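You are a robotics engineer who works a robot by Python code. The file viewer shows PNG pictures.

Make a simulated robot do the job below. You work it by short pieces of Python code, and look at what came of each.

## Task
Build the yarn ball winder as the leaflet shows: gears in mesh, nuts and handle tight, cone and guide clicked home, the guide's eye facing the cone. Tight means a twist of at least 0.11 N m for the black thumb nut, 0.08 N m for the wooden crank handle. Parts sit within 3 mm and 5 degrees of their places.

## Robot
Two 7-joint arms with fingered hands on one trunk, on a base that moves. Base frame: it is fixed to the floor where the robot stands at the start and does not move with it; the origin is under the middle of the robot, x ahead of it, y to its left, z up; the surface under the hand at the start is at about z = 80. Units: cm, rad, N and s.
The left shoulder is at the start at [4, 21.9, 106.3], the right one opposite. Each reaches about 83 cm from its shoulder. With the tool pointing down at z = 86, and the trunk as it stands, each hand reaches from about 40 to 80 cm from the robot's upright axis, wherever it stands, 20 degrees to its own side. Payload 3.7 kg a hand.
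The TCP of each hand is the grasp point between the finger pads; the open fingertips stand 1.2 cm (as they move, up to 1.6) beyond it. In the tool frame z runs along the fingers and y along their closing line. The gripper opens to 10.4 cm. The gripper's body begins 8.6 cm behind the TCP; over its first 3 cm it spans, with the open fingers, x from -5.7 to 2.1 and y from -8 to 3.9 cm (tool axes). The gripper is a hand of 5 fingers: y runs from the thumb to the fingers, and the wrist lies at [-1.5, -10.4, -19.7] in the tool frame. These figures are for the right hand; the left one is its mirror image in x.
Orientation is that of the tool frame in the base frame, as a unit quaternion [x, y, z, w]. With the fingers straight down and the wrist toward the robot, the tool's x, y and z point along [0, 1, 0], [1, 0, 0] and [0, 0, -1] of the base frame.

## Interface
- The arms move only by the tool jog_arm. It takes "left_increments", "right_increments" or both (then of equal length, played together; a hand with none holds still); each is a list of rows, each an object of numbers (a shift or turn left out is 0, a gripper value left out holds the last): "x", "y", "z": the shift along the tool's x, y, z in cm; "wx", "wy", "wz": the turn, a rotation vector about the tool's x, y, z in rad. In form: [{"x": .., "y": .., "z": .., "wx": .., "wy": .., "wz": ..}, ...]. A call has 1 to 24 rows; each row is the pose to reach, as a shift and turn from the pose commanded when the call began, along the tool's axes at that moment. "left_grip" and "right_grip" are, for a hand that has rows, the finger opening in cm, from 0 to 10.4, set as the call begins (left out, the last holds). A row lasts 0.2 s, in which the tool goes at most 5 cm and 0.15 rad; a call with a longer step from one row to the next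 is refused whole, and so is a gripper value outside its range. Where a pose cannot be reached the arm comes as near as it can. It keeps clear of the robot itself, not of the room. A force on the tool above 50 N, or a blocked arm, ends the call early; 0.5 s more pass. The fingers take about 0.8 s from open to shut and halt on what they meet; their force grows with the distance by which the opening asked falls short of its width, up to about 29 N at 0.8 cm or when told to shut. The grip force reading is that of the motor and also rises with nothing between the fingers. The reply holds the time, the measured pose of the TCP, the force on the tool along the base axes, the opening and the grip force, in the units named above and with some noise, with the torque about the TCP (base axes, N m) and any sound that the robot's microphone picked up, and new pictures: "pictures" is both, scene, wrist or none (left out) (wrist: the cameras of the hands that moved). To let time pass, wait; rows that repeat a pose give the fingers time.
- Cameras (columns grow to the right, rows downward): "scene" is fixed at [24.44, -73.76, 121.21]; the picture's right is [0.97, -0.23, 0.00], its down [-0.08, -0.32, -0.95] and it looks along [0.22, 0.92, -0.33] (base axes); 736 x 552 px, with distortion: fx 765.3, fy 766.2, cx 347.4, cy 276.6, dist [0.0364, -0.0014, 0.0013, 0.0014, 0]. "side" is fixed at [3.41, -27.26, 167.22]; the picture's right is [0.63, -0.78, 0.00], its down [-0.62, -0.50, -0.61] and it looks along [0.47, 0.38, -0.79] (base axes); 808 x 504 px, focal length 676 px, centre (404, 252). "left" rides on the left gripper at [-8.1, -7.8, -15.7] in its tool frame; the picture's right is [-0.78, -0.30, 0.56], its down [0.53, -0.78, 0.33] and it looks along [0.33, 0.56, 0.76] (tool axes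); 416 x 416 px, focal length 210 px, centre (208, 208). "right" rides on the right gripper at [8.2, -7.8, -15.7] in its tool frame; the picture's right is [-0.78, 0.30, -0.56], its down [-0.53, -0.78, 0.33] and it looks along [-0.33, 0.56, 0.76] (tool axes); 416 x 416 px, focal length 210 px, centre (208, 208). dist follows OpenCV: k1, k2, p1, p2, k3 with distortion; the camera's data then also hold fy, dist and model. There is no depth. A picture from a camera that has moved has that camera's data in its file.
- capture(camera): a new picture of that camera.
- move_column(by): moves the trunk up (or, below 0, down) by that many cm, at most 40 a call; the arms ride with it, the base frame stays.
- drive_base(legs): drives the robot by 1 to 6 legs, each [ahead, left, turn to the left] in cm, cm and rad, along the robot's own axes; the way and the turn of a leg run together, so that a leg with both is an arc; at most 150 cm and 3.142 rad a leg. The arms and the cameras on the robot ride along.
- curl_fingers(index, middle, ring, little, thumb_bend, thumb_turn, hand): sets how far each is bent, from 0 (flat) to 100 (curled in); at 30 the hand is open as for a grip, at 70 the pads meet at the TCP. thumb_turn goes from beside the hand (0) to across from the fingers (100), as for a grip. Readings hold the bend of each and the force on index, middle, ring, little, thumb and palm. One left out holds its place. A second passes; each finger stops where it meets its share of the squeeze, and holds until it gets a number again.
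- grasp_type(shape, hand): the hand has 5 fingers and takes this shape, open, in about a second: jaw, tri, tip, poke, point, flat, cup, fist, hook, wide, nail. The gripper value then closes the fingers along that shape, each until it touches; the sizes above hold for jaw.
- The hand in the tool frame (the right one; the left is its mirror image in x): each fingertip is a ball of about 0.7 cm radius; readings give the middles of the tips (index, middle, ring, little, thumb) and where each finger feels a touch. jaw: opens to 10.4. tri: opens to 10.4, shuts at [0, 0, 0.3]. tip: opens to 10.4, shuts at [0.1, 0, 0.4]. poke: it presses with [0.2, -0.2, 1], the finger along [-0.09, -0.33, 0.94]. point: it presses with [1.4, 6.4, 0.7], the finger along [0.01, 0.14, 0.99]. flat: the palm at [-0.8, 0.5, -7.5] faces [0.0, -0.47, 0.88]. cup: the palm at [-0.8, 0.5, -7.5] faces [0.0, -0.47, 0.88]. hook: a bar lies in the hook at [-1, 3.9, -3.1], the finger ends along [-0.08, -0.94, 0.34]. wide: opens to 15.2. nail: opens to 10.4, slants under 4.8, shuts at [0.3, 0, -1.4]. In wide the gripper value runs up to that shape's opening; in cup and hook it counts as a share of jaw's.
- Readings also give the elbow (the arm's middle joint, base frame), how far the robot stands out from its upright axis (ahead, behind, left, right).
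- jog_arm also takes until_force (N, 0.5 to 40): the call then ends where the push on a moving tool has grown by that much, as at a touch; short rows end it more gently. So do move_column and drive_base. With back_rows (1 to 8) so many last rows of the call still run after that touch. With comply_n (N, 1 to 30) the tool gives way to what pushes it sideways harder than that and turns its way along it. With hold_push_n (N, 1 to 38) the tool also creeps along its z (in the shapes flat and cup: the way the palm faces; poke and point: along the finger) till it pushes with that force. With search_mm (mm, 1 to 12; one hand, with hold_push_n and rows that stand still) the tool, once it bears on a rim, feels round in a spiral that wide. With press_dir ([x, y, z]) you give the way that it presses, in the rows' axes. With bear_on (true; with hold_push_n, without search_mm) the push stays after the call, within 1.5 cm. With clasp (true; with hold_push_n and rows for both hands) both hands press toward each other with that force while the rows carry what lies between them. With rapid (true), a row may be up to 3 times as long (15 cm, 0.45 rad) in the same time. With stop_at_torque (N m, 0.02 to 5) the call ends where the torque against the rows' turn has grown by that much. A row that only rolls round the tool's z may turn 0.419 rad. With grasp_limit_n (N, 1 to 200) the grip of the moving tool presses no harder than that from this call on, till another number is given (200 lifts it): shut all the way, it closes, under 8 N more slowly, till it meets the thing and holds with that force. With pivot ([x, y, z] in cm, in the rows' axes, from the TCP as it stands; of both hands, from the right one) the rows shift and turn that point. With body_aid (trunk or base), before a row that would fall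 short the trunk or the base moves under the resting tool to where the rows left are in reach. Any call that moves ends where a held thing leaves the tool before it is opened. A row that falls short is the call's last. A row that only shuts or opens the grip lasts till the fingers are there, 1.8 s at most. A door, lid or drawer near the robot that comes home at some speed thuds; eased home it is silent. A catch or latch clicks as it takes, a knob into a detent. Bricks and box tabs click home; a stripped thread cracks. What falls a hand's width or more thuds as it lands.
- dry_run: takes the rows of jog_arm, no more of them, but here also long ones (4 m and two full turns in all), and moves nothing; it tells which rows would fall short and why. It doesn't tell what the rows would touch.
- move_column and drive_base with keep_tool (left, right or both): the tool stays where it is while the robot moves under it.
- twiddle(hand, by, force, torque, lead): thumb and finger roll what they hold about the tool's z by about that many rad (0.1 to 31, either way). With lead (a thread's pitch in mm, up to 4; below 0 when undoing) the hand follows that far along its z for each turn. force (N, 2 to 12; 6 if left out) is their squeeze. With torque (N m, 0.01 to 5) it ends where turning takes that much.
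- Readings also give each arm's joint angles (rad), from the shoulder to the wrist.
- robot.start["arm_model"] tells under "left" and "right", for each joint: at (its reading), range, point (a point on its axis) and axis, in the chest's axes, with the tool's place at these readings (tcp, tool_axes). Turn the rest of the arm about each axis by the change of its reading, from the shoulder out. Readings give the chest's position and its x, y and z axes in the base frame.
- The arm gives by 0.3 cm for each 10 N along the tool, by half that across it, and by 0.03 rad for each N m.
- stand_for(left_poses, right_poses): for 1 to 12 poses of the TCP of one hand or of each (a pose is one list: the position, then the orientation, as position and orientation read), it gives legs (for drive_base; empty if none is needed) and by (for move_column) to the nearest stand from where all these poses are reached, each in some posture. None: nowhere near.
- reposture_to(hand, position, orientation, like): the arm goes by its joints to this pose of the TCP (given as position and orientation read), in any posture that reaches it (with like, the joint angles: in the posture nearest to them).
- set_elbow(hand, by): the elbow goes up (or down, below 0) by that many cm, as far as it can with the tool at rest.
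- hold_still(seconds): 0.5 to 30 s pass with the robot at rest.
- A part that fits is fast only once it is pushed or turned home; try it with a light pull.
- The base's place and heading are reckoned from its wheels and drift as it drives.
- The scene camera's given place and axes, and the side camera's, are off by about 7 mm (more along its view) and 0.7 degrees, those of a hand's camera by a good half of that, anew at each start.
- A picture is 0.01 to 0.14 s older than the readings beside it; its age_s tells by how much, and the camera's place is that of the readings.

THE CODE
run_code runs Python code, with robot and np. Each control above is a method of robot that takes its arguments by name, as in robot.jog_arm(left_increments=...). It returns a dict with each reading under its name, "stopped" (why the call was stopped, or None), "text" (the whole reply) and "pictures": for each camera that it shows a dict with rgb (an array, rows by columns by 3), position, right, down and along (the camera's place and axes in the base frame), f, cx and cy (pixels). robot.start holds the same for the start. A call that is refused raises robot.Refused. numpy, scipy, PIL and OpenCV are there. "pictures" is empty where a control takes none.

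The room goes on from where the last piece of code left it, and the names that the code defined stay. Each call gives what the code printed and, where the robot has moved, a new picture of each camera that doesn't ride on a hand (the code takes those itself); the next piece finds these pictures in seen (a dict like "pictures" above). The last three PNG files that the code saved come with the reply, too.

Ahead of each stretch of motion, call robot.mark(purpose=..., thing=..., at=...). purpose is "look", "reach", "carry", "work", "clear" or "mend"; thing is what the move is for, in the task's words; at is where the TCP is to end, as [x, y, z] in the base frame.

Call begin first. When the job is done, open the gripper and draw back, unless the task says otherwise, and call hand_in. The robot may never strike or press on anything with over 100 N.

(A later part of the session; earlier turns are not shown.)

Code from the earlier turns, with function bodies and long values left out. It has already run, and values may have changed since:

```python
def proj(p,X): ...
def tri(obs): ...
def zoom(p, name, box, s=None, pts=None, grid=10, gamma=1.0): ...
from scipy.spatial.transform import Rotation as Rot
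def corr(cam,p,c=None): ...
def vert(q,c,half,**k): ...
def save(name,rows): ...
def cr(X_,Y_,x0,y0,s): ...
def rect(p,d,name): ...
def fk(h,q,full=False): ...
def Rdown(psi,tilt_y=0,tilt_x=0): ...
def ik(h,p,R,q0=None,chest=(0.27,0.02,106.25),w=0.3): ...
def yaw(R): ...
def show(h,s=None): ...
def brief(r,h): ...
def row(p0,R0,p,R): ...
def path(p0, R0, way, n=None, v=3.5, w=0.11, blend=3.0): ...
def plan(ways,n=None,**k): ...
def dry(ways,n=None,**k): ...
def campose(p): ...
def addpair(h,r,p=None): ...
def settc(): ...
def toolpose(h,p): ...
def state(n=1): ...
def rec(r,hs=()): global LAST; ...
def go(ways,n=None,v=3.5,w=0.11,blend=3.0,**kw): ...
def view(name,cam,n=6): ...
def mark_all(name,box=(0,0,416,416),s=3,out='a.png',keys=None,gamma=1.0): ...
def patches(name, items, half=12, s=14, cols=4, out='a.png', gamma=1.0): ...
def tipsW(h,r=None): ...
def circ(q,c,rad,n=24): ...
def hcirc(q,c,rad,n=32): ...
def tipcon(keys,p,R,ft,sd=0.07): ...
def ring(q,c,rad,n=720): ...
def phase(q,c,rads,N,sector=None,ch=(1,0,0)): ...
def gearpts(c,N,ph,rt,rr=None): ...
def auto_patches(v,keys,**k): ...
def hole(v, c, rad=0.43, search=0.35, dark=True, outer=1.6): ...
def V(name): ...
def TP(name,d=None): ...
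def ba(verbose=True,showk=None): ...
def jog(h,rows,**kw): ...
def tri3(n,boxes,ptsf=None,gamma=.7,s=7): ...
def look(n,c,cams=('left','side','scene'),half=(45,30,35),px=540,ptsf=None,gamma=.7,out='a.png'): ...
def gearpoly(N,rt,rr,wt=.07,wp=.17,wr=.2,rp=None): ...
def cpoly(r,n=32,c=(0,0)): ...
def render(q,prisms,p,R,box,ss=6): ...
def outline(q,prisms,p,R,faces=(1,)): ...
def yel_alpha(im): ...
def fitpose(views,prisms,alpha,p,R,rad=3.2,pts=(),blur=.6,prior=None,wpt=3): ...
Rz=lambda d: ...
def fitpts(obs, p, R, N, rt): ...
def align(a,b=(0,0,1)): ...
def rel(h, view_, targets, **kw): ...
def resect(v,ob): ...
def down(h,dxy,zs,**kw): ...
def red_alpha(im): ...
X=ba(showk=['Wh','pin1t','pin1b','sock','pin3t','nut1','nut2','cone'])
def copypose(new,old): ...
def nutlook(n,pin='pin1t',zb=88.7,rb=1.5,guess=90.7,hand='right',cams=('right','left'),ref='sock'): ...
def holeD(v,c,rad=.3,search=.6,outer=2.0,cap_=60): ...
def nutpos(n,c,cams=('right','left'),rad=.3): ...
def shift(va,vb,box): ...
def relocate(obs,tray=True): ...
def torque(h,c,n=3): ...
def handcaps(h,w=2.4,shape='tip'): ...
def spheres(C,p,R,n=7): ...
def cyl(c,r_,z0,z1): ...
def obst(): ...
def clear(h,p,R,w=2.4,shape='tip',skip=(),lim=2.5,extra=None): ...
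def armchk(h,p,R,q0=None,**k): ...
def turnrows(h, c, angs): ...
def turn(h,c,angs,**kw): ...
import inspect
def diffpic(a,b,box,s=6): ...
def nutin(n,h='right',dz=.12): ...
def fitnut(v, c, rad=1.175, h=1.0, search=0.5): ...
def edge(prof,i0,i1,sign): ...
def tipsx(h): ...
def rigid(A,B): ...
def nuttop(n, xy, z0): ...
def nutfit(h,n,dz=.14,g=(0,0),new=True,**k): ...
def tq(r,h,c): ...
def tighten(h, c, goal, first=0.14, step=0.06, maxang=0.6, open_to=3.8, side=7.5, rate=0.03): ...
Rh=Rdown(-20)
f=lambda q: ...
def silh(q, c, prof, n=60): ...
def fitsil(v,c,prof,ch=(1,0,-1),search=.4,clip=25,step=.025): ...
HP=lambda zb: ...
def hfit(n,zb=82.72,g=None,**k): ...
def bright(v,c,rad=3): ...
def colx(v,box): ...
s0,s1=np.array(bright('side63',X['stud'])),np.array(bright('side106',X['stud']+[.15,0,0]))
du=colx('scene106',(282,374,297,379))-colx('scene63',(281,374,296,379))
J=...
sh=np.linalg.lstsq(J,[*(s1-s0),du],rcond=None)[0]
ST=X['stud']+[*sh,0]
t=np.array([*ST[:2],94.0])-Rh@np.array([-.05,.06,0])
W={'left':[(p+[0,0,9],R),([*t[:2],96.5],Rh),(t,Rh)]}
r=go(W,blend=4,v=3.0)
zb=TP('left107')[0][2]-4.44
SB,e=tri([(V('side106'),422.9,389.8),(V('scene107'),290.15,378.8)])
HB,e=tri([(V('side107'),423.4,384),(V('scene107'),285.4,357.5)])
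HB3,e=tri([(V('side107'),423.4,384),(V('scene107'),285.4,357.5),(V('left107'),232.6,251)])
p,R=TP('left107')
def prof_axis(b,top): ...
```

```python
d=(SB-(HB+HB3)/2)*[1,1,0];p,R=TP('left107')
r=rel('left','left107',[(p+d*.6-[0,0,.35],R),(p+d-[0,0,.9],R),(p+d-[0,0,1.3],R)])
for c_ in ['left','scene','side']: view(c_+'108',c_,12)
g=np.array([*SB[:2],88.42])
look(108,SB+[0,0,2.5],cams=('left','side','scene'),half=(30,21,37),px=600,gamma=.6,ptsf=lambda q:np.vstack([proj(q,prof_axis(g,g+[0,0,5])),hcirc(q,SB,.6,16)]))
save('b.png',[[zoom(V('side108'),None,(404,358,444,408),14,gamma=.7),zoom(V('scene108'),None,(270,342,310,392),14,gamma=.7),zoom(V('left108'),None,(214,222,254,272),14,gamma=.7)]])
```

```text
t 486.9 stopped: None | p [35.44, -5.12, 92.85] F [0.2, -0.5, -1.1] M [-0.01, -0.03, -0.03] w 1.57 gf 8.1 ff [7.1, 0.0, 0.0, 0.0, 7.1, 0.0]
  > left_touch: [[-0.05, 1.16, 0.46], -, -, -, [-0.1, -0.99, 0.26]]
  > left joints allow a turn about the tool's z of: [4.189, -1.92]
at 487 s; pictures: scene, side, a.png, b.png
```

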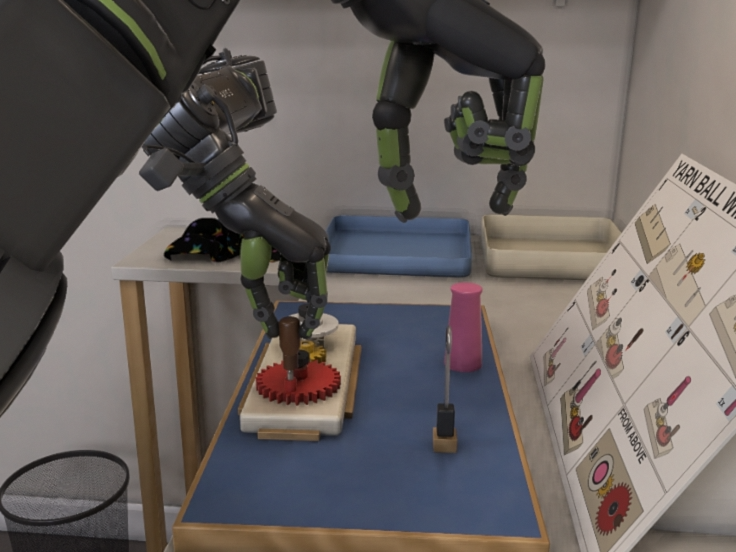

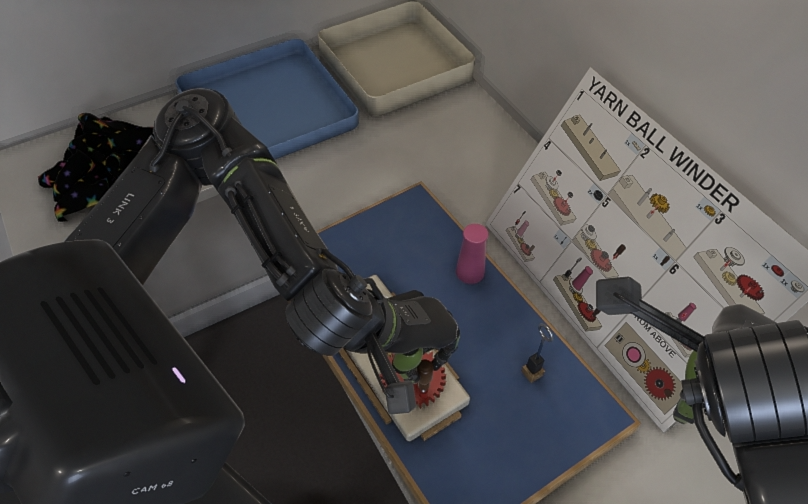

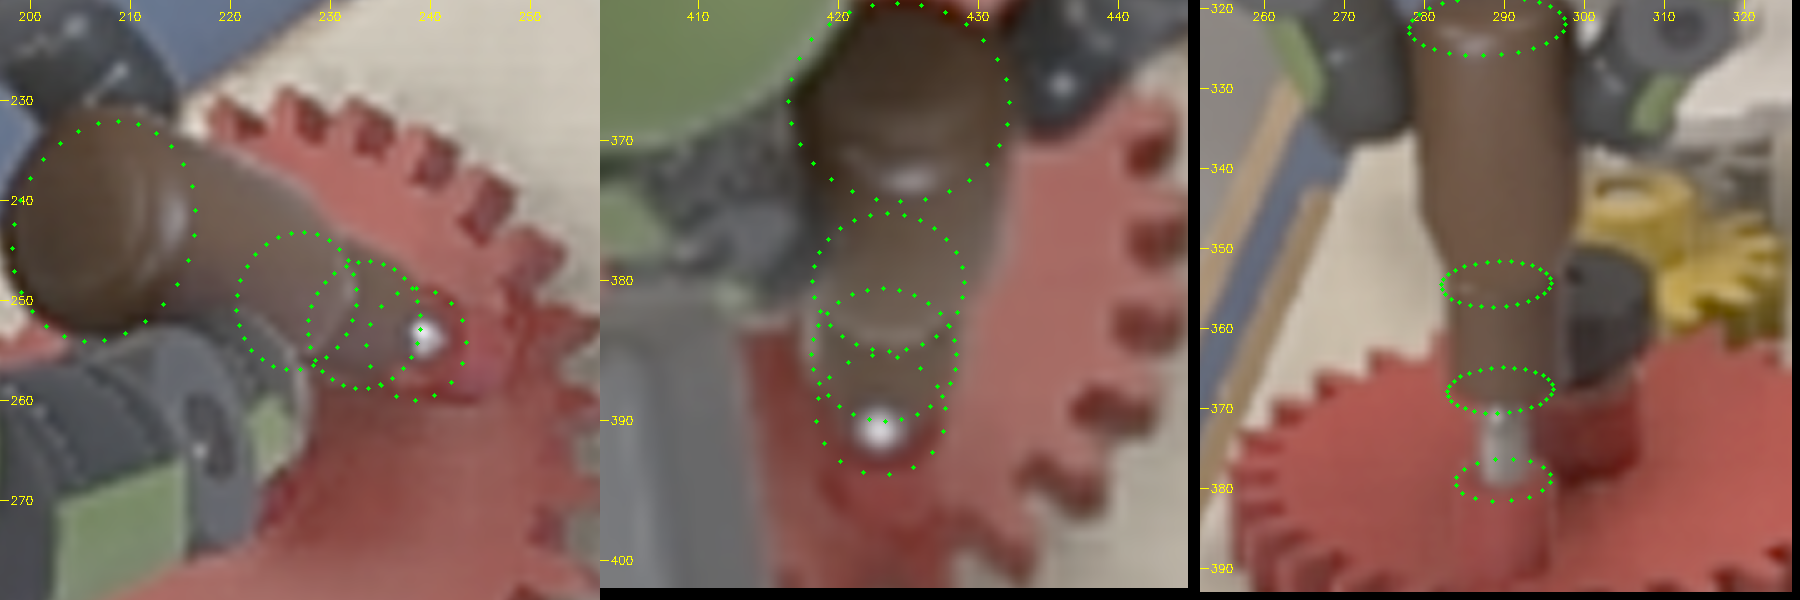

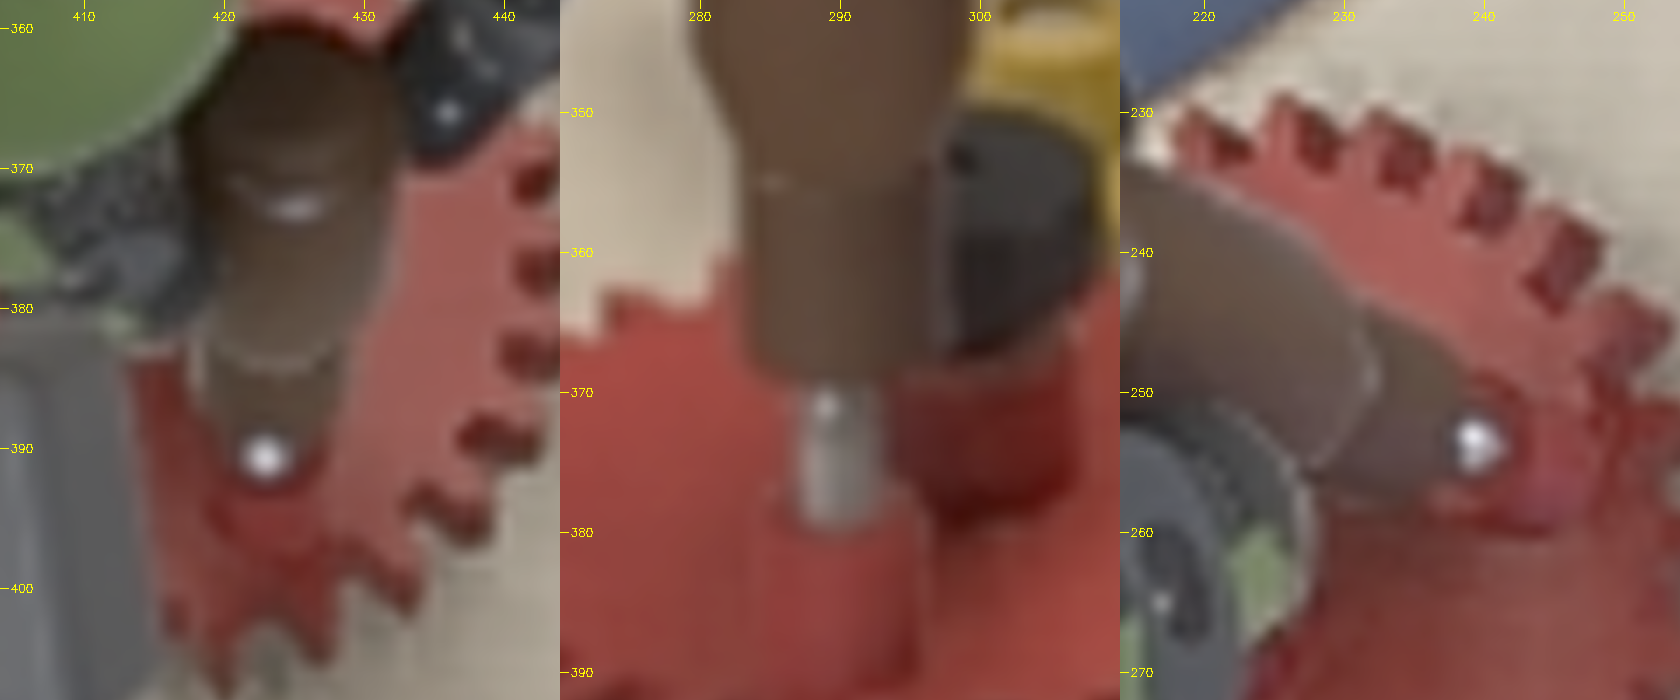

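```python
robot.mark(purpose='work',thing='wooden crank handle',at=[*SB[:2].round(1),91.7])
p,R=state()['left'];d=R.T@np.array([-.07,-.04,0])
r=jog('left',[{'x':d[0],'y':d[1],'z':.15},{'x':d[0],'y':d[1],'z':.35},{'x':d[0],'y':d[1],'z':.5}]+[{'x':d[0],'y':d[1],'z':.55}]*8,hold_push_n=2.5)
print(r['left_fingertips'],r.get('left_mean force'))
for c_ in ['left','scene','side']: view(c_+'109',c_,12)
save('b.png',[[zoom(V('side109'),None,(404,352,444,408),12,gamma=.7),zoom(V('scene109'),None,(270,336,310,392),12,gamma=.7),zoom(V('left109'),None,(194,220,254,276),12,gamma=.7)]])
```

```text
t 489.3 stopped: None | p [35.22, -5.22, 91.82] F [-0.3, -0.2, 2.8] M [0.0, -0.01, 0.01] w 1.57 gf 8.1 ff [7.8, 0.1, 0.1, 0.1, 7.7, 0.0]
  > left_touch: [[-0.15, 1.15, 0.36], -, -, -, [-0.07, -1.0, 0.29]]
  > left joints allow a turn about the tool's z of: [4.189, -1.92]
[[-0.05, 1.46, 0.42], [0.8, -0.31, -5.83], [2.46, -0.35, -6.62], [3.66, -0.58, -7.01], [-0.09, -1.54, 0.34]] [0.16, -0.24, 2.81]
at 489 s; pictures: scene, side, b.png
```

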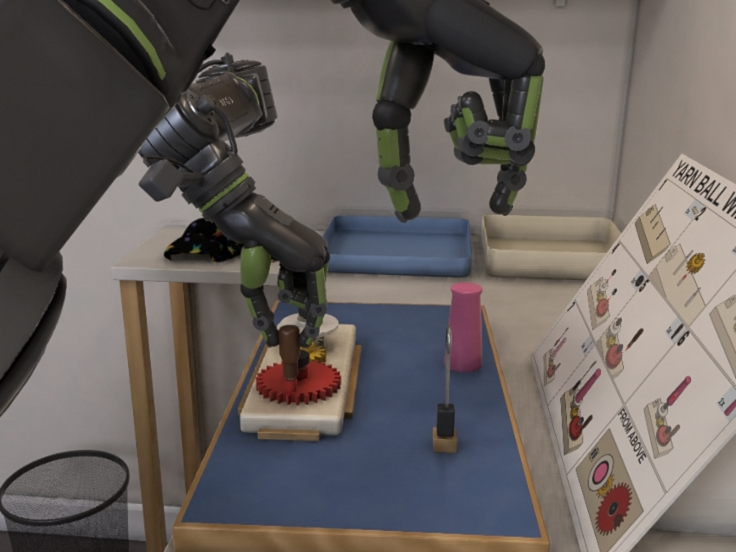

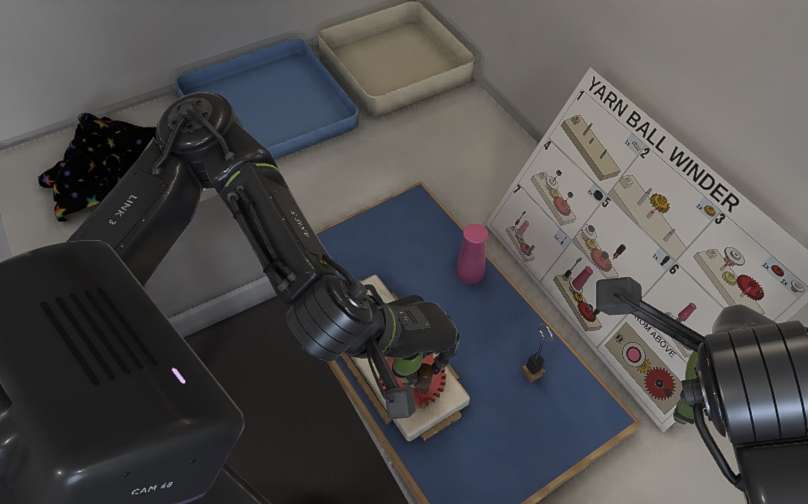

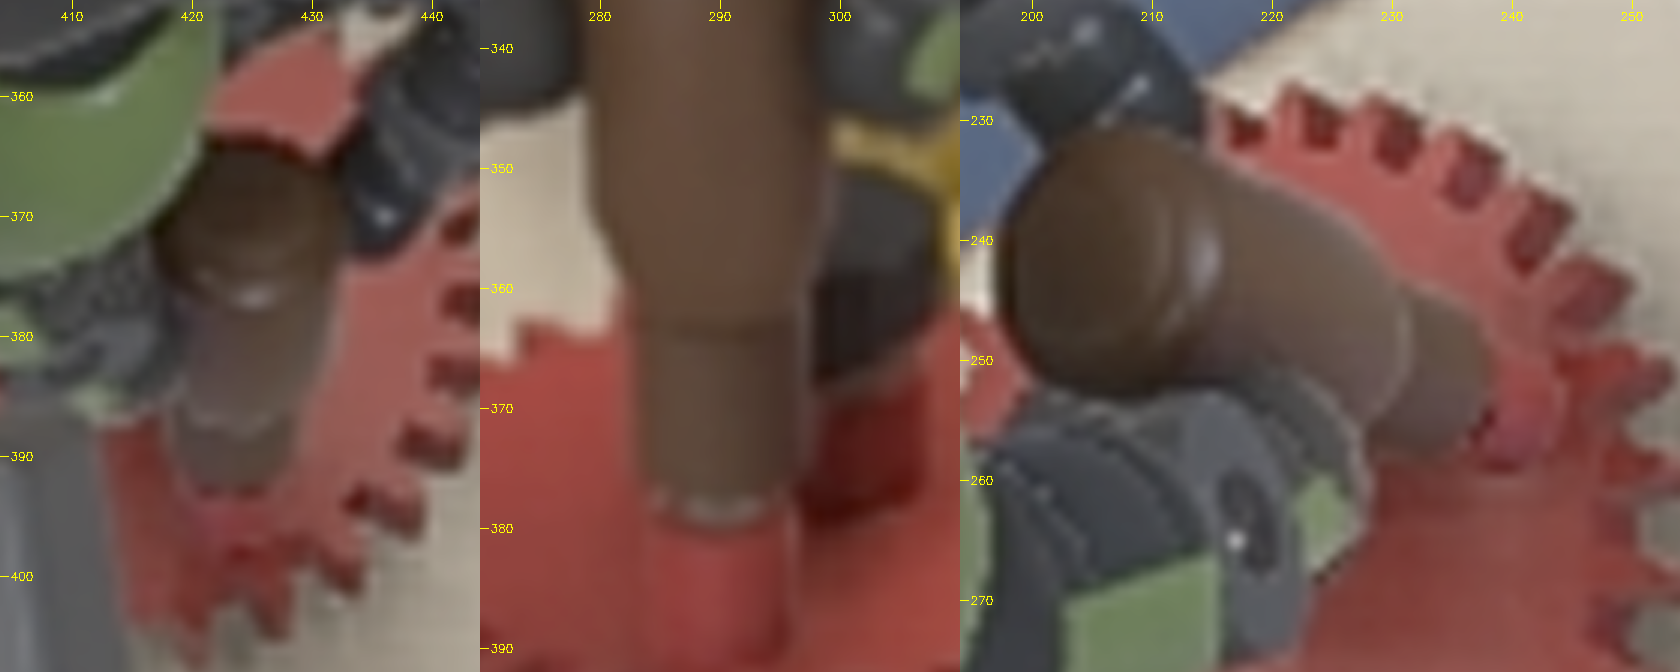

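```python
def htop(n,z0=92.85):
    q=V('scene%d'%n);im=q['rgb'].astype(float);f_=im[...,0]-im[...,2];u=proj(q,[*SB[:2],z0+.35]);i,j=int(round(u[0])),int(round(u[1]))
    g_=im[j-7:j+8,i-2:i+3].mean((1,2));gr=-np.gradient(g_);k=gr[2:-2].argmax()+2;w=np.clip(gr[k-2:k+3],0,None);return j-7+(w*np.arange(k-2,k+3)).sum()/w.sum()
r=rec(robot.twiddle(hand='left',by=14,force=7,torque=0.05,lead=0.9),['left'])
print(r['left_fingertips'])
for c_ in ['left','scene','side']: view(c_+'110',c_,12)
print(htop(109),htop(110))
c,o=hfit(110,zb=87.3)
save('b.png',[[zoom(V('side110'),None,(404,352,444,408),12,gamma=.7),zoom(V('scene110'),None,(270,336,310,392),12,gamma=.7),zoom(V('left110'),None,(194,220,254,276),12,gamma=.7)]])
```

```text
t 533.1 stopped: None | p [35.33, -5.17, 91.71] F [0.1, 0.3, 0.0] M [-0.04, 0.03, 0.0] w 2.3 gf 0.1 ff [0.0, 0.0, 0.1, 0.0, 0.0, 0.0]
  > fingers rolled: 13.98
  > strokes: 22
[[-0.11, 2.0, 0.41], [0.79, -0.28, -5.08], [2.48, -0.55, -5.99], [3.59, -0.71, -6.48], [-0.13, -1.96, 0.22]]
324.4400991462407 327.1223389921854
left110 handle [35.59 -4.62] in tool [0.45 0.13 0.  ] score 6.0 p [35.32 -4.99 91.6 ]
at 533 s; pictures: scene, side, b.png
```

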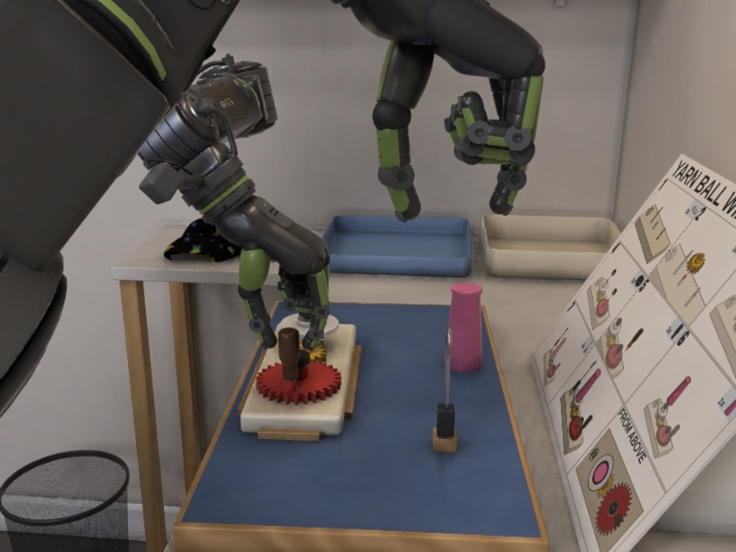

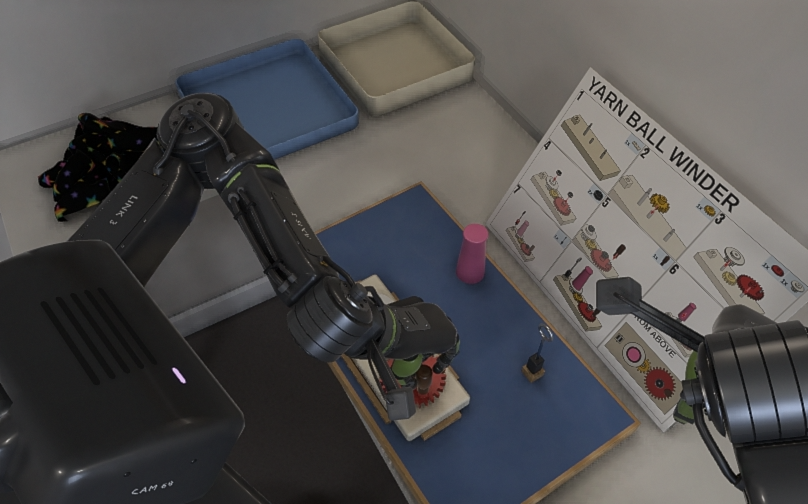

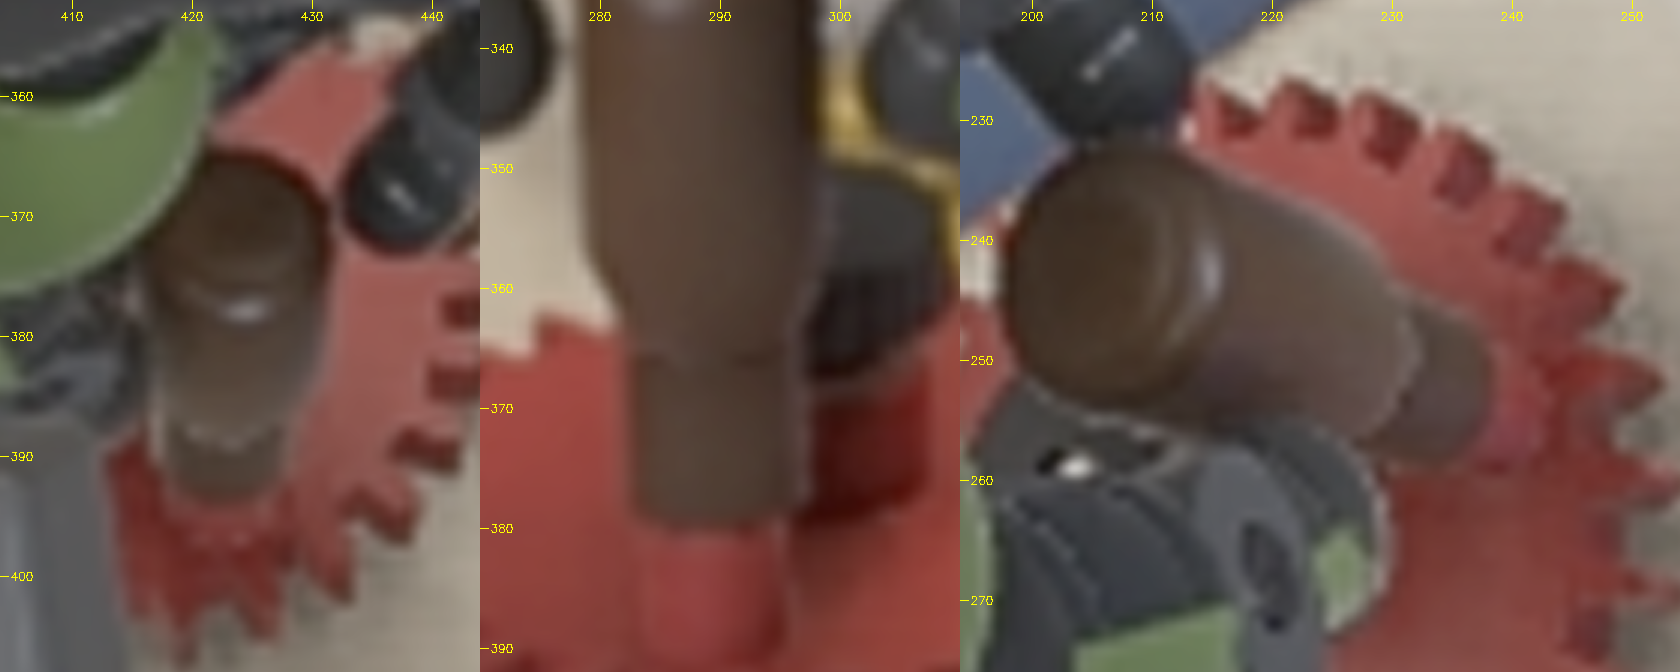

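```python
r=rec(robot.twiddle(hand='left',by=4.5,force=7,torque=0.05,lead=0.5),['left'])
print(r['left_fingertips'])
for c_ in ['left','scene','side']: view(c_+'111',c_,12)
print(htop(110),htop(111))
for n,zb in((107,None),(110,87.27),(111,87.22)):
    c,o=hfit(n,zb=TP('left107')[0][2]-4.4 if zb is None else zb,ch=(-1,-.3,0))
save('b.png',[[zoom(V('side111'),None,(404,352,444,408),12,gamma=.7),zoom(V('scene111'),None,(270,336,310,392),12,gamma=.7),zoom(V('left111'),None,(194,220,254,276),12,gamma=.7,pts=silh(V('left111'),c,HP(87.22))[0][::2])]])
```

```text
t 553.7 stopped: the twist at the wrist rose to the torque asked for | p [35.33, -5.04, 91.56] F [0.0, -0.8, -0.1] M [0.04, 0.02, 0.01] w 2.43 gf 0.1 ff [0.0, 0.0, 0.1, 0.0, 0.0, 0.0]
  > fingers rolled: 4.416
  > strokes: 9
  > stopped: the twist at the wrist rose to the torque asked for
[[-0.11, 2.0, 0.41], [0.92, -0.46, -5.13], [2.43, -0.71, -5.79], [3.59, -0.71, -6.48], [0.06, -2.02, 0.35]]
327.1223389921854 327.04511478910837
left107 handle [34.87 -5.33] in tool [-0.13  0.02 -0.  ] score 16.6 p [34.9  -5.21 94.04]
left110 handle [35.19 -5.09] in tool [-0.14 -0.08 -0.  ] score 19.6 p [35.32 -4.99 91.6 ]
left111 handle [35.31 -4.89] in tool [ 0.12 -0.1   0.  ] score 19.7 p [35.36 -5.04 91.65]
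at 554 s; pictures: scene, side, b.png
```

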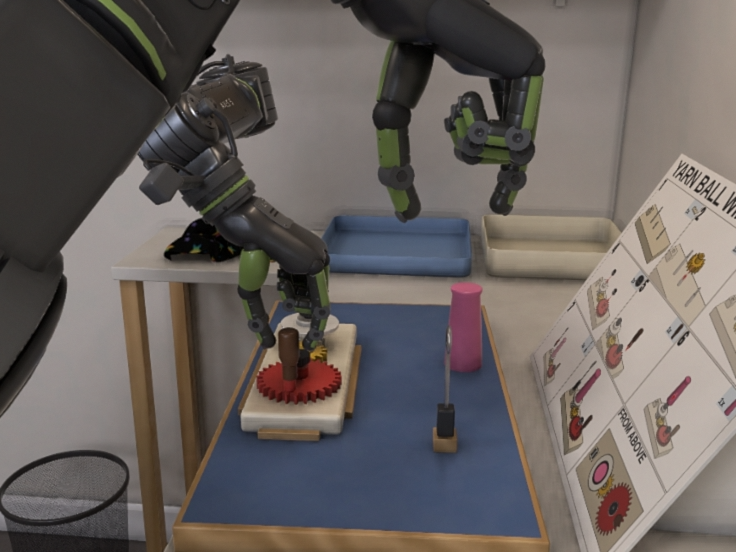

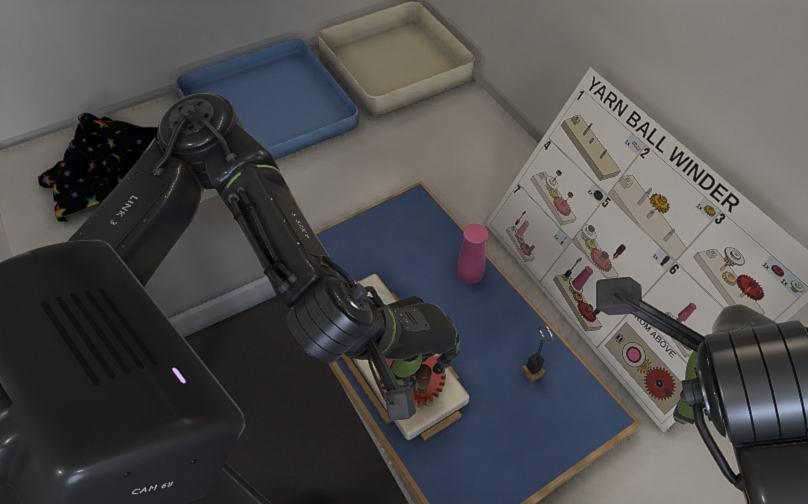

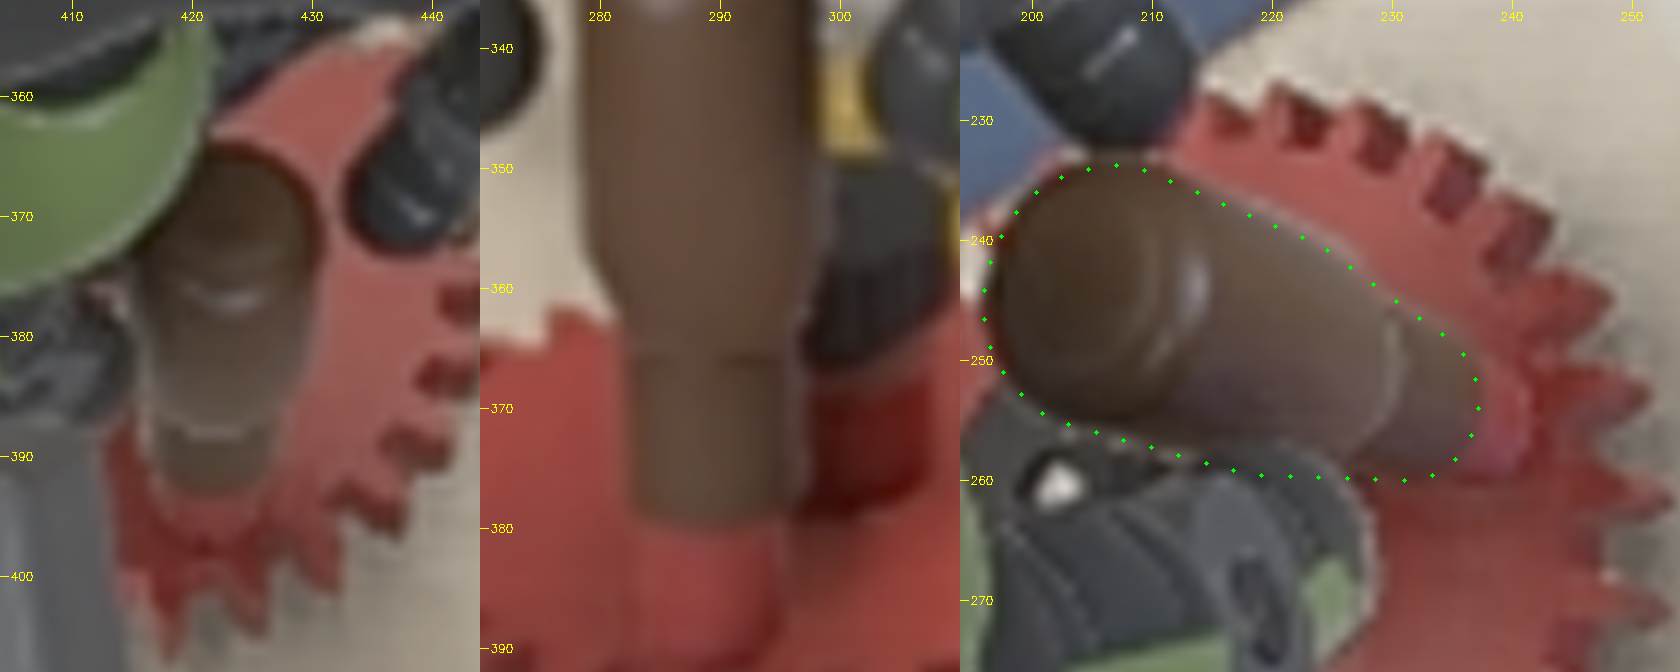

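```python
src=inspect.getsource(tighten).replace("r['stopped'] or '')","r['stopped'] or '',[l for l in r['text'].split(chr(10)) if any(w in l.lower() for w in ('sound','heard','crack','click'))])");exec(src)
r=jog('left',[{'x':.15,'y':-.07},{'x':.23,'y':-.1},{'x':.23,'y':-.1}],left_grip=2.9,grasp_limit_n=10);print(r['left_fingertips'])
view('left112','left',8);c,o=hfit(112,zb=87.22,ch=(-1,-.3,0))
dx=float(o[0]+.12) if abs(o[0]+.12)>.05 else 0
if abs(dx)<.2:
    r=jog('left',[{'x':dx}]*6,left_grip=0,grasp_limit_n=10);print(r['left_fingertips'],tipsx('left'))
    view('left113','left',8);c,o=hfit(113,zb=87.22,ch=(-1,-.3,0))
save('b.png',[[zoom(V('left%d'%n),None,(190,220,250,276),10,gamma=.7) for n in (106,112,113)]])
```

```text
t 554.5 stopped: None | p [35.29, -4.93, 91.51] F [-0.7, 0.2, 0.1] M [-0.03, -0.04, -0.01] w 2.82 gf 0.0 ff [0.0, 0.0, 0.1, 0.0, 0.1, 0.1]
  > left joints allow a turn about the tool's z of: [4.189, -1.92]
[[0.01, 2.23, 0.48], [0.82, -0.31, -4.79], [2.45, -0.58, -5.51], [3.72, -0.81, -6.2], [-0.04, -2.13, 0.26]]
left112 handle [35.33 -4.88] in tool [-0.11  0.07 -0.  ] score 18.4 p [35.3  -4.76 91.5 ]
t 556.5 stopped: None | p [35.29, -4.95, 91.49] F [0.2, -0.8, 0.2] M [-0.02, -0.01, -0.04] w 1.54 gf 9.6 ff [9.2, 0.0, 0.0, 0.0, 9.0, 0.0]
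  > left_touch: [[-0.03, 0.9, 0.32], -, -, -, [-0.03, -1.1, 0.29]]
  > left joints allow a turn about the tool's z of: [4.189, -1.92]
[[0.03, 1.47, 0.38], [0.82, -0.32, -5.66], [2.49, -0.54, -6.32], [3.67, -0.56, -6.9], [0.13, -1.73, 0.3]] 0.08
left113 handle [35.14 -4.82] in tool [-0.11 -0.15 -0.  ] score 17.7 p [35.31 -4.77 91.48]
at 556 s; pictures: scene, side, b.png
```

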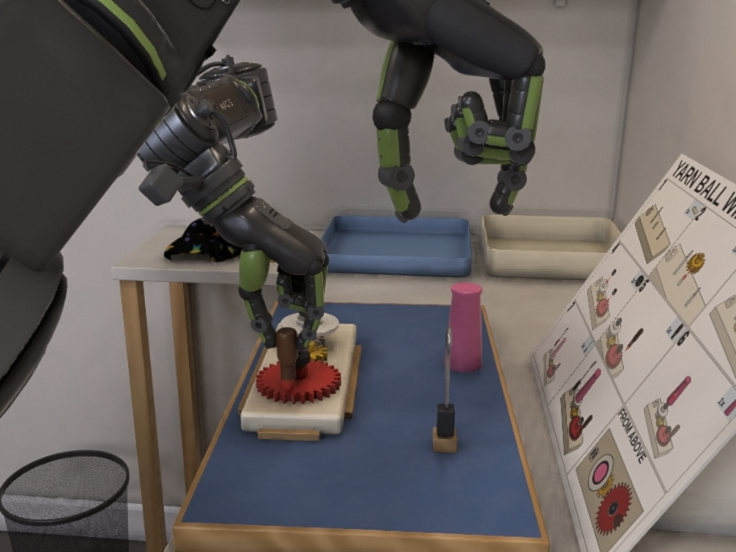

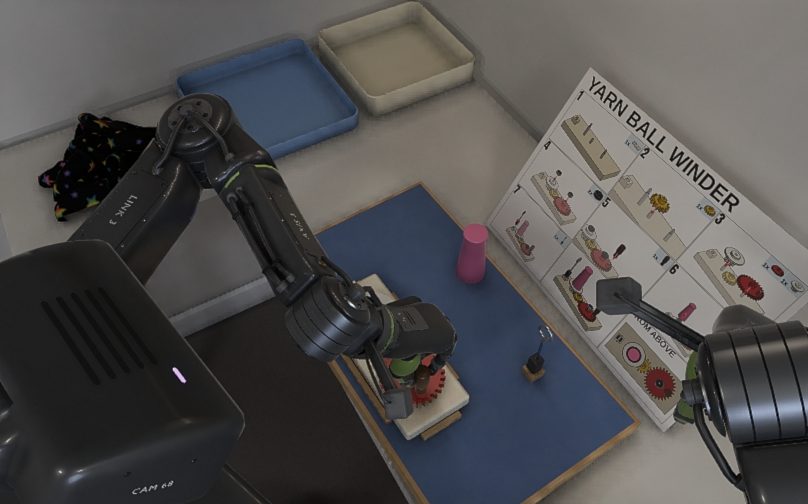

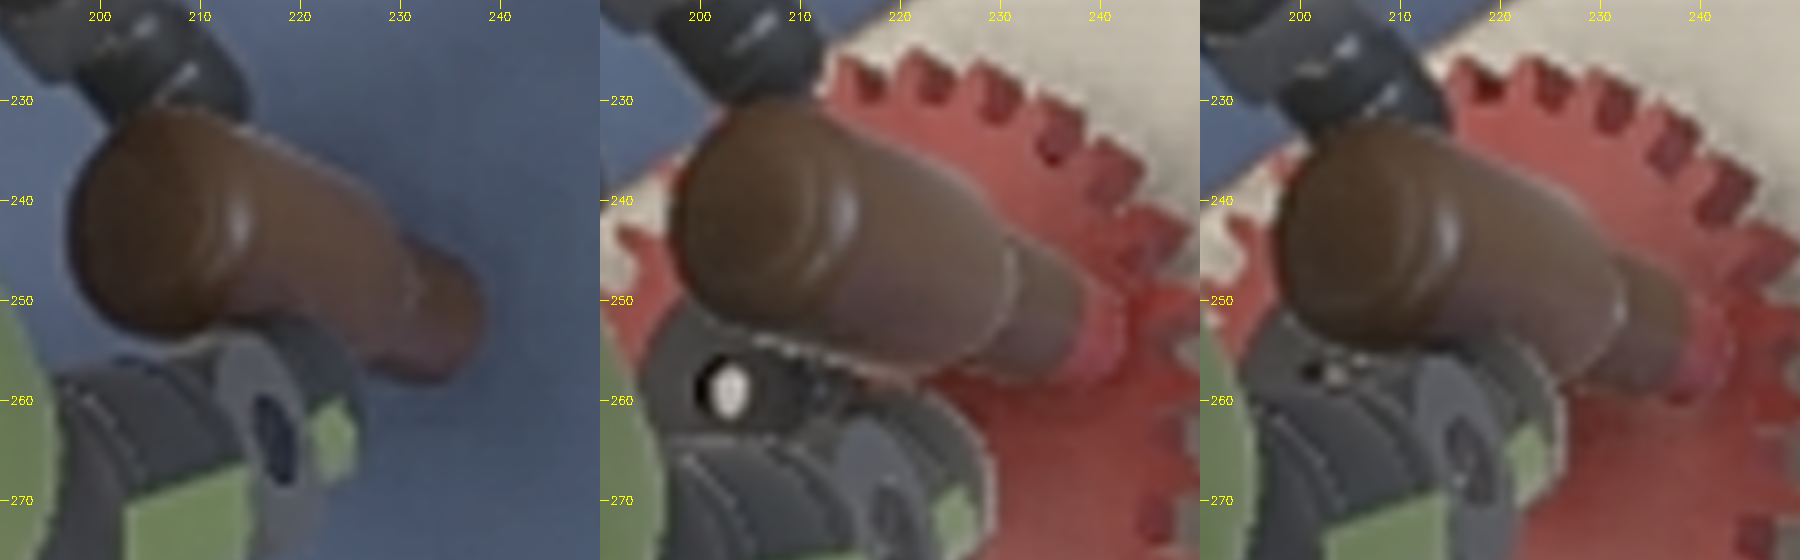

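```python
r=jog('left',[{'x':0}]*4,left_grip=0,grasp_limit_n=18);print(r['left_fingertips'])
for i in range(3):
    if min(r['left_finger forces'][0],r['left_finger forces'][4])>14: break
    r=jog('left',[{'x':0}]*3,left_grip=0,grasp_limit_n=18);print(r['left_fingertips'])
view('left114','left',4);c,o=hfit(114,zb=87.22,ch=(-1,-.3,0),step=.05);T,F=tq(r,'left',o);print(T,F)
if -.32<o[0]<.1 and abs(F[0])<3.5:
    why,log=tighten('left',[o[0],o[1],.3],.10,first=.1,step=.05,maxang=.6,open_to=3.4)
    for c_ in ['left','scene','side']: view(c_+'115',c_,12)
    c,o=hfit(115,zb=87.22,ch=(-1,-.3,0),search=.7,step=.05)
    save('b.png',[[zoom(V('side115'),None,(404,352,444,408),12,gamma=.7),zoom(V('scene115'),None,(270,336,310,392),12,gamma=.7),zoom(V('left115'),None,(194,220,254,276),12,gamma=.7)]])
```

```text
t 557.3 stopped: None | p [35.3, -4.94, 91.49] F [0.9, -0.5, -0.3] M [-0.01, -0.02, -0.01] w 1.42 gf 17.9 ff [18.0, 0.1, 0.1, 0.1, 17.4, 0.0]
  > left_touch: [[-0.1, 1.01, 0.38], -, -, -, [-0.07, -1.07, 0.28]]
  > left joints allow a turn about the tool's z of: [4.189, -1.92]
[[0.03, 1.47, 0.38], [0.81, -0.17, -5.88], [2.57, -0.56, -6.49], [3.7, -0.58, -7.01], [-0.04, -1.6, 0.28]]
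left114 handle [35.17 -4.86] in tool [-0.15 -0.11 -0.  ] score 16.7 p [35.32 -4.76 91.48]
-0.010414088094655528 [0.16 0.4  0.02]
turn ang 0.10 T 0.031 F [-0.3 -0.9 -0.6] tips -0.07 -0.11 ff 18 18  []
hold ang 0.10 T 0.031 F [-0.1 -0.5  0.2] tips -0.07 -0.11 ff 18 18  []
turn ang 0.20 T 0.097 F [ 2.6 -2.6 -0.9] tips -0.65 -0.11 ff 15 17  []
t 561.5 stopped: None | p [35.23, -4.76, 91.48] F [0.2, 0.6, -0.8] M [0.03, 0.03, -0.04] w 3.3 gf 0.0 ff [0.1, 0.0, 0.0, 0.0, 0.0, 0.1]
  > left joints allow a turn about the tool's z of: [4.014, -2.094]
wander [0.03 0.03 0.1 ]
left115 handle [35.23 -4.79] in tool [-0.16 -0.08 -0.  ] score 19.1 p [35.38 -4.69 91.56]
at 561 s; pictures: scene, side, b.png
```

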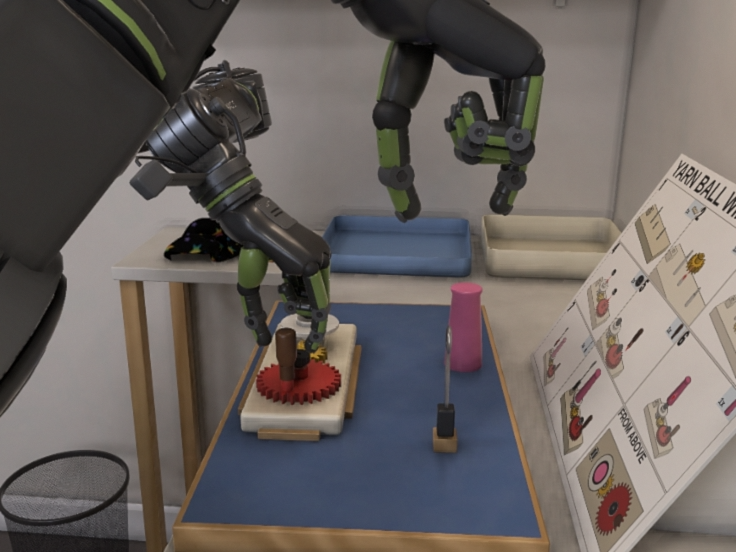

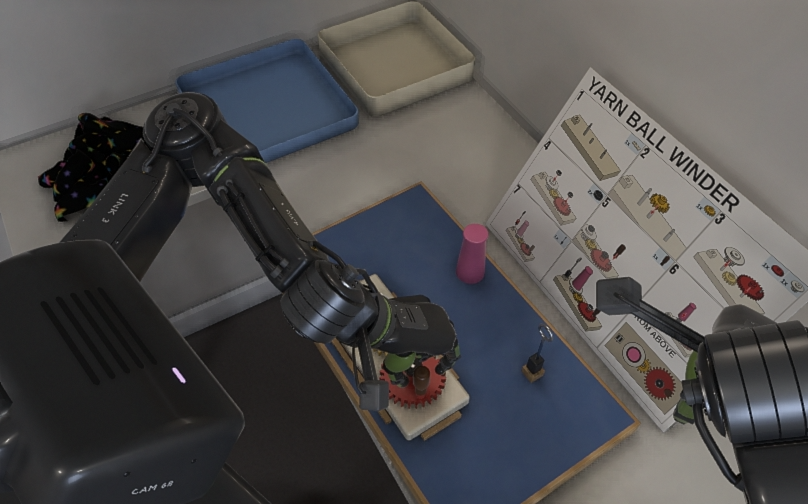

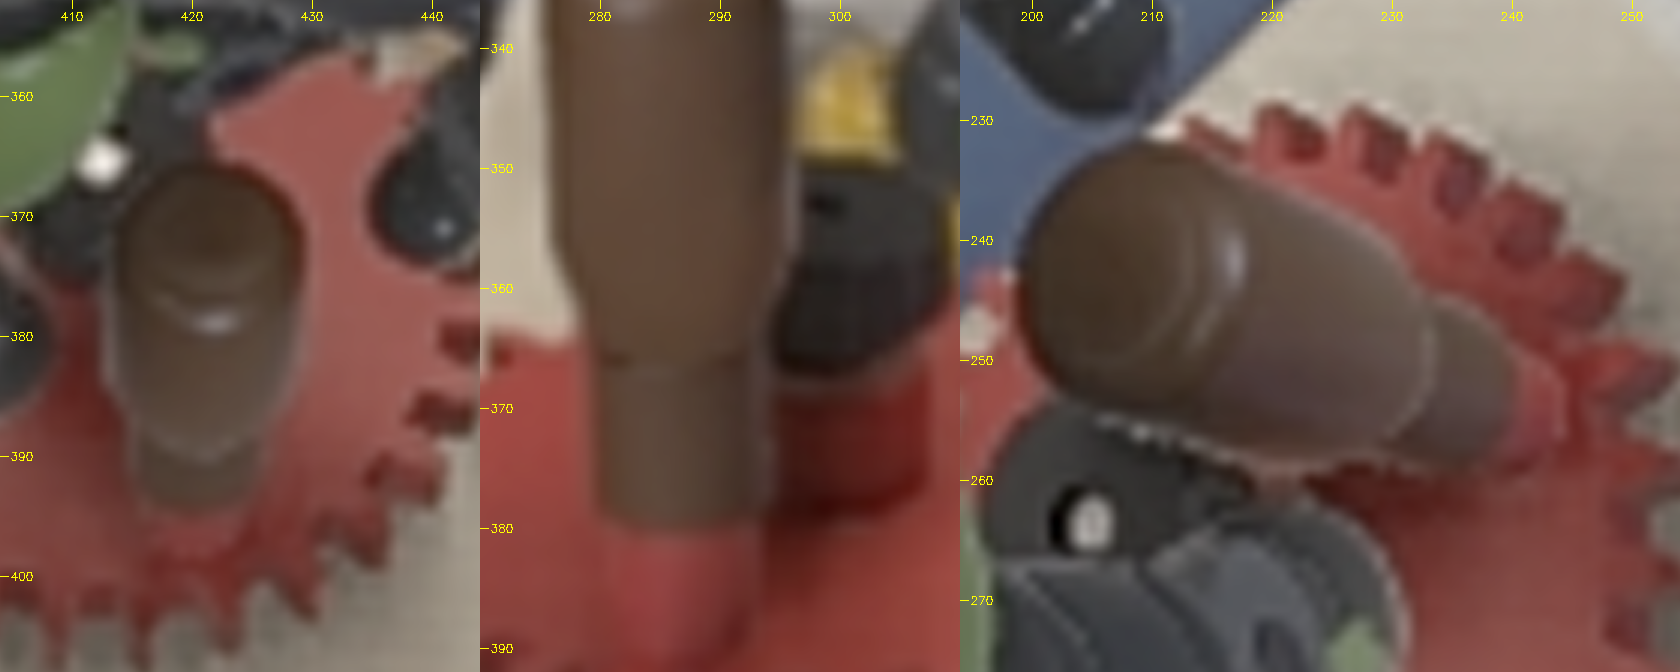

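```python
r=jog('left',[{'x':0}]*6,left_grip=0,grasp_limit_n=10);print(r['left_fingertips'])
for i in range(4):
    r=jog('left',[{'x':0}]*3,left_grip=0,grasp_limit_n=22);print(r['left_fingertips'])
    if min(r['left_finger forces'][0],r['left_finger forces'][4])>16: break
view('left116','left',4);c,o=hfit(116,zb=87.22,ch=(-1,-.3,0),step=.05);T,F=tq(r,'left',o);print(T,F)
def tq(r,h,c):
    F=np.array(r.get(h+'_mean force',r[h+'_contact_force']));R=Rot.from_quat(r[h+'_orientation']).as_matrix()
    print('   about the axle: %.3f'%(-np.cross(np.array([-1.4,-2.62,0])/100,F)[2]))
    return r[h+'_moment'][2]-np.cross(R@np.array(c)/100,F)[2],R.T@F
if -.38<o[0]<.05 and abs(F[0])<3.5:
    why,log=tighten('left',[o[0],o[1],.3],.105,first=.12,step=.05,maxang=.5,open_to=3.4)
else: r=jog('left',[{'x':0}],left_grip=3.3)
for c_ in ['left','scene','side']: view(c_+'117',c_,12)
c,o=hfit(117,zb=87.22,ch=(-1,-.3,0),search=.7,step=.05)
save('b.png',[[zoom(V('side117'),None,(404,352,444,408),12,gamma=.7),zoom(V('scene117'),None,(270,336,310,392),12,gamma=.7),zoom(V('left117'),None,(194,220,254,276),12,gamma=.7)]])
```

```text
t 563.7 stopped: None | p [35.26, -4.72, 91.46] F [0.2, 0.8, 0.1] M [0.03, 0.0, 0.0] w 1.54 gf 10.4 ff [9.4, 0.0, 0.0, 0.0, 9.8, 0.0]
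  > left_touch: [[-0.18, 0.84, 0.42], -, -, -, [-0.15, -1.28, 0.31]]
  > left joints allow a turn about the tool's z of: [4.014, -2.094]
[[-0.14, 1.15, 0.39], [0.92, -0.33, -5.8], [2.5, -0.71, -6.43], [3.56, -0.77, -7.01], [-0.02, -1.72, 0.3]]
t 564.4 stopped: None | p [35.27, -4.71, 91.46] F [-0.5, 0.2, 0.1] M [0.01, -0.04, 0.02] w 1.38 gf 21.9 ff [19.4, 0.0, 0.0, 0.0, 19.7, 0.0]
  > left_touch: [[-0.09, 0.76, 0.42], -, -, -, [-0.09, -1.21, 0.38]]
  > left joints allow a turn about the tool's z of: [4.014, -2.094]
[[-0.14, 1.15, 0.39], [0.97, -0.22, -5.78], [2.51, -0.48, -6.53], [3.7, -0.66, -6.98], [0.04, -1.75, 0.25]]
left116 handle [35.07 -4.74] in tool [-0.27 -0.25 -0.  ] score 16.6 p [35.42 -4.64 91.53]
0.021125799023233367 [ 0.4  -0.05  0.04]
   about the axle: 0.028
turn ang 0.12 T 0.079 F [ 2.  -1.3  1. ] tips -0.04 -0.19 ff 19 20  []
   about the axle: 0.064
hold ang 0.12 T 0.071 F [ 1.7 -2.5  0.3] tips -0.04 -0.19 ff 19 21  []
   about the axle: 0.082
turn ang 0.17 T 0.087 F [ 3.2 -3.5  0.6] tips -0.04 -0.13 ff 19 21  []
   about the axle: 0.076
hold ang 0.17 T 0.117 F [ 3.4 -3.4  0.3] tips -0.04 -0.13 ff 19 21  []
   about the axle: 0.071
hold ang 0.17 T 0.067 F [ 3.3 -3.2  0.1] tips -0.04 -0.13 ff 19 21  []
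   about the axle: 0.087
hold ang 0.17 T 0.106 F [ 2.5 -3.6  0.4] tips -0.04 -0.11 ff 19 21  []
   about the axle: 0.065
turn ang 0.22 T 0.152 F [ 1.9 -2.8  0.9] tips -0.04 -0.01 ff 19 19  []
t 570.4 stopped: None | p [35.34, -4.92, 91.6] F [0.5, 0.4, 0.1] M [-0.01, 0.0, 0.01] w 3.49 gf 0.1 ff [0.0, 0.0, 0.1, 0.0, 0.0, 0.0]
  > left joints allow a turn about the tool's z of: [3.665, -2.269]
goal [0.08 0.07 0.09 0.12 0.07 0.11 0.15]
left117 handle [35.   -4.86] in tool [-0.31 -0.32  0.  ] score 19.7 p [35.45 -4.86 91.56]
at 570 s; pictures: scene, side, b.png
```

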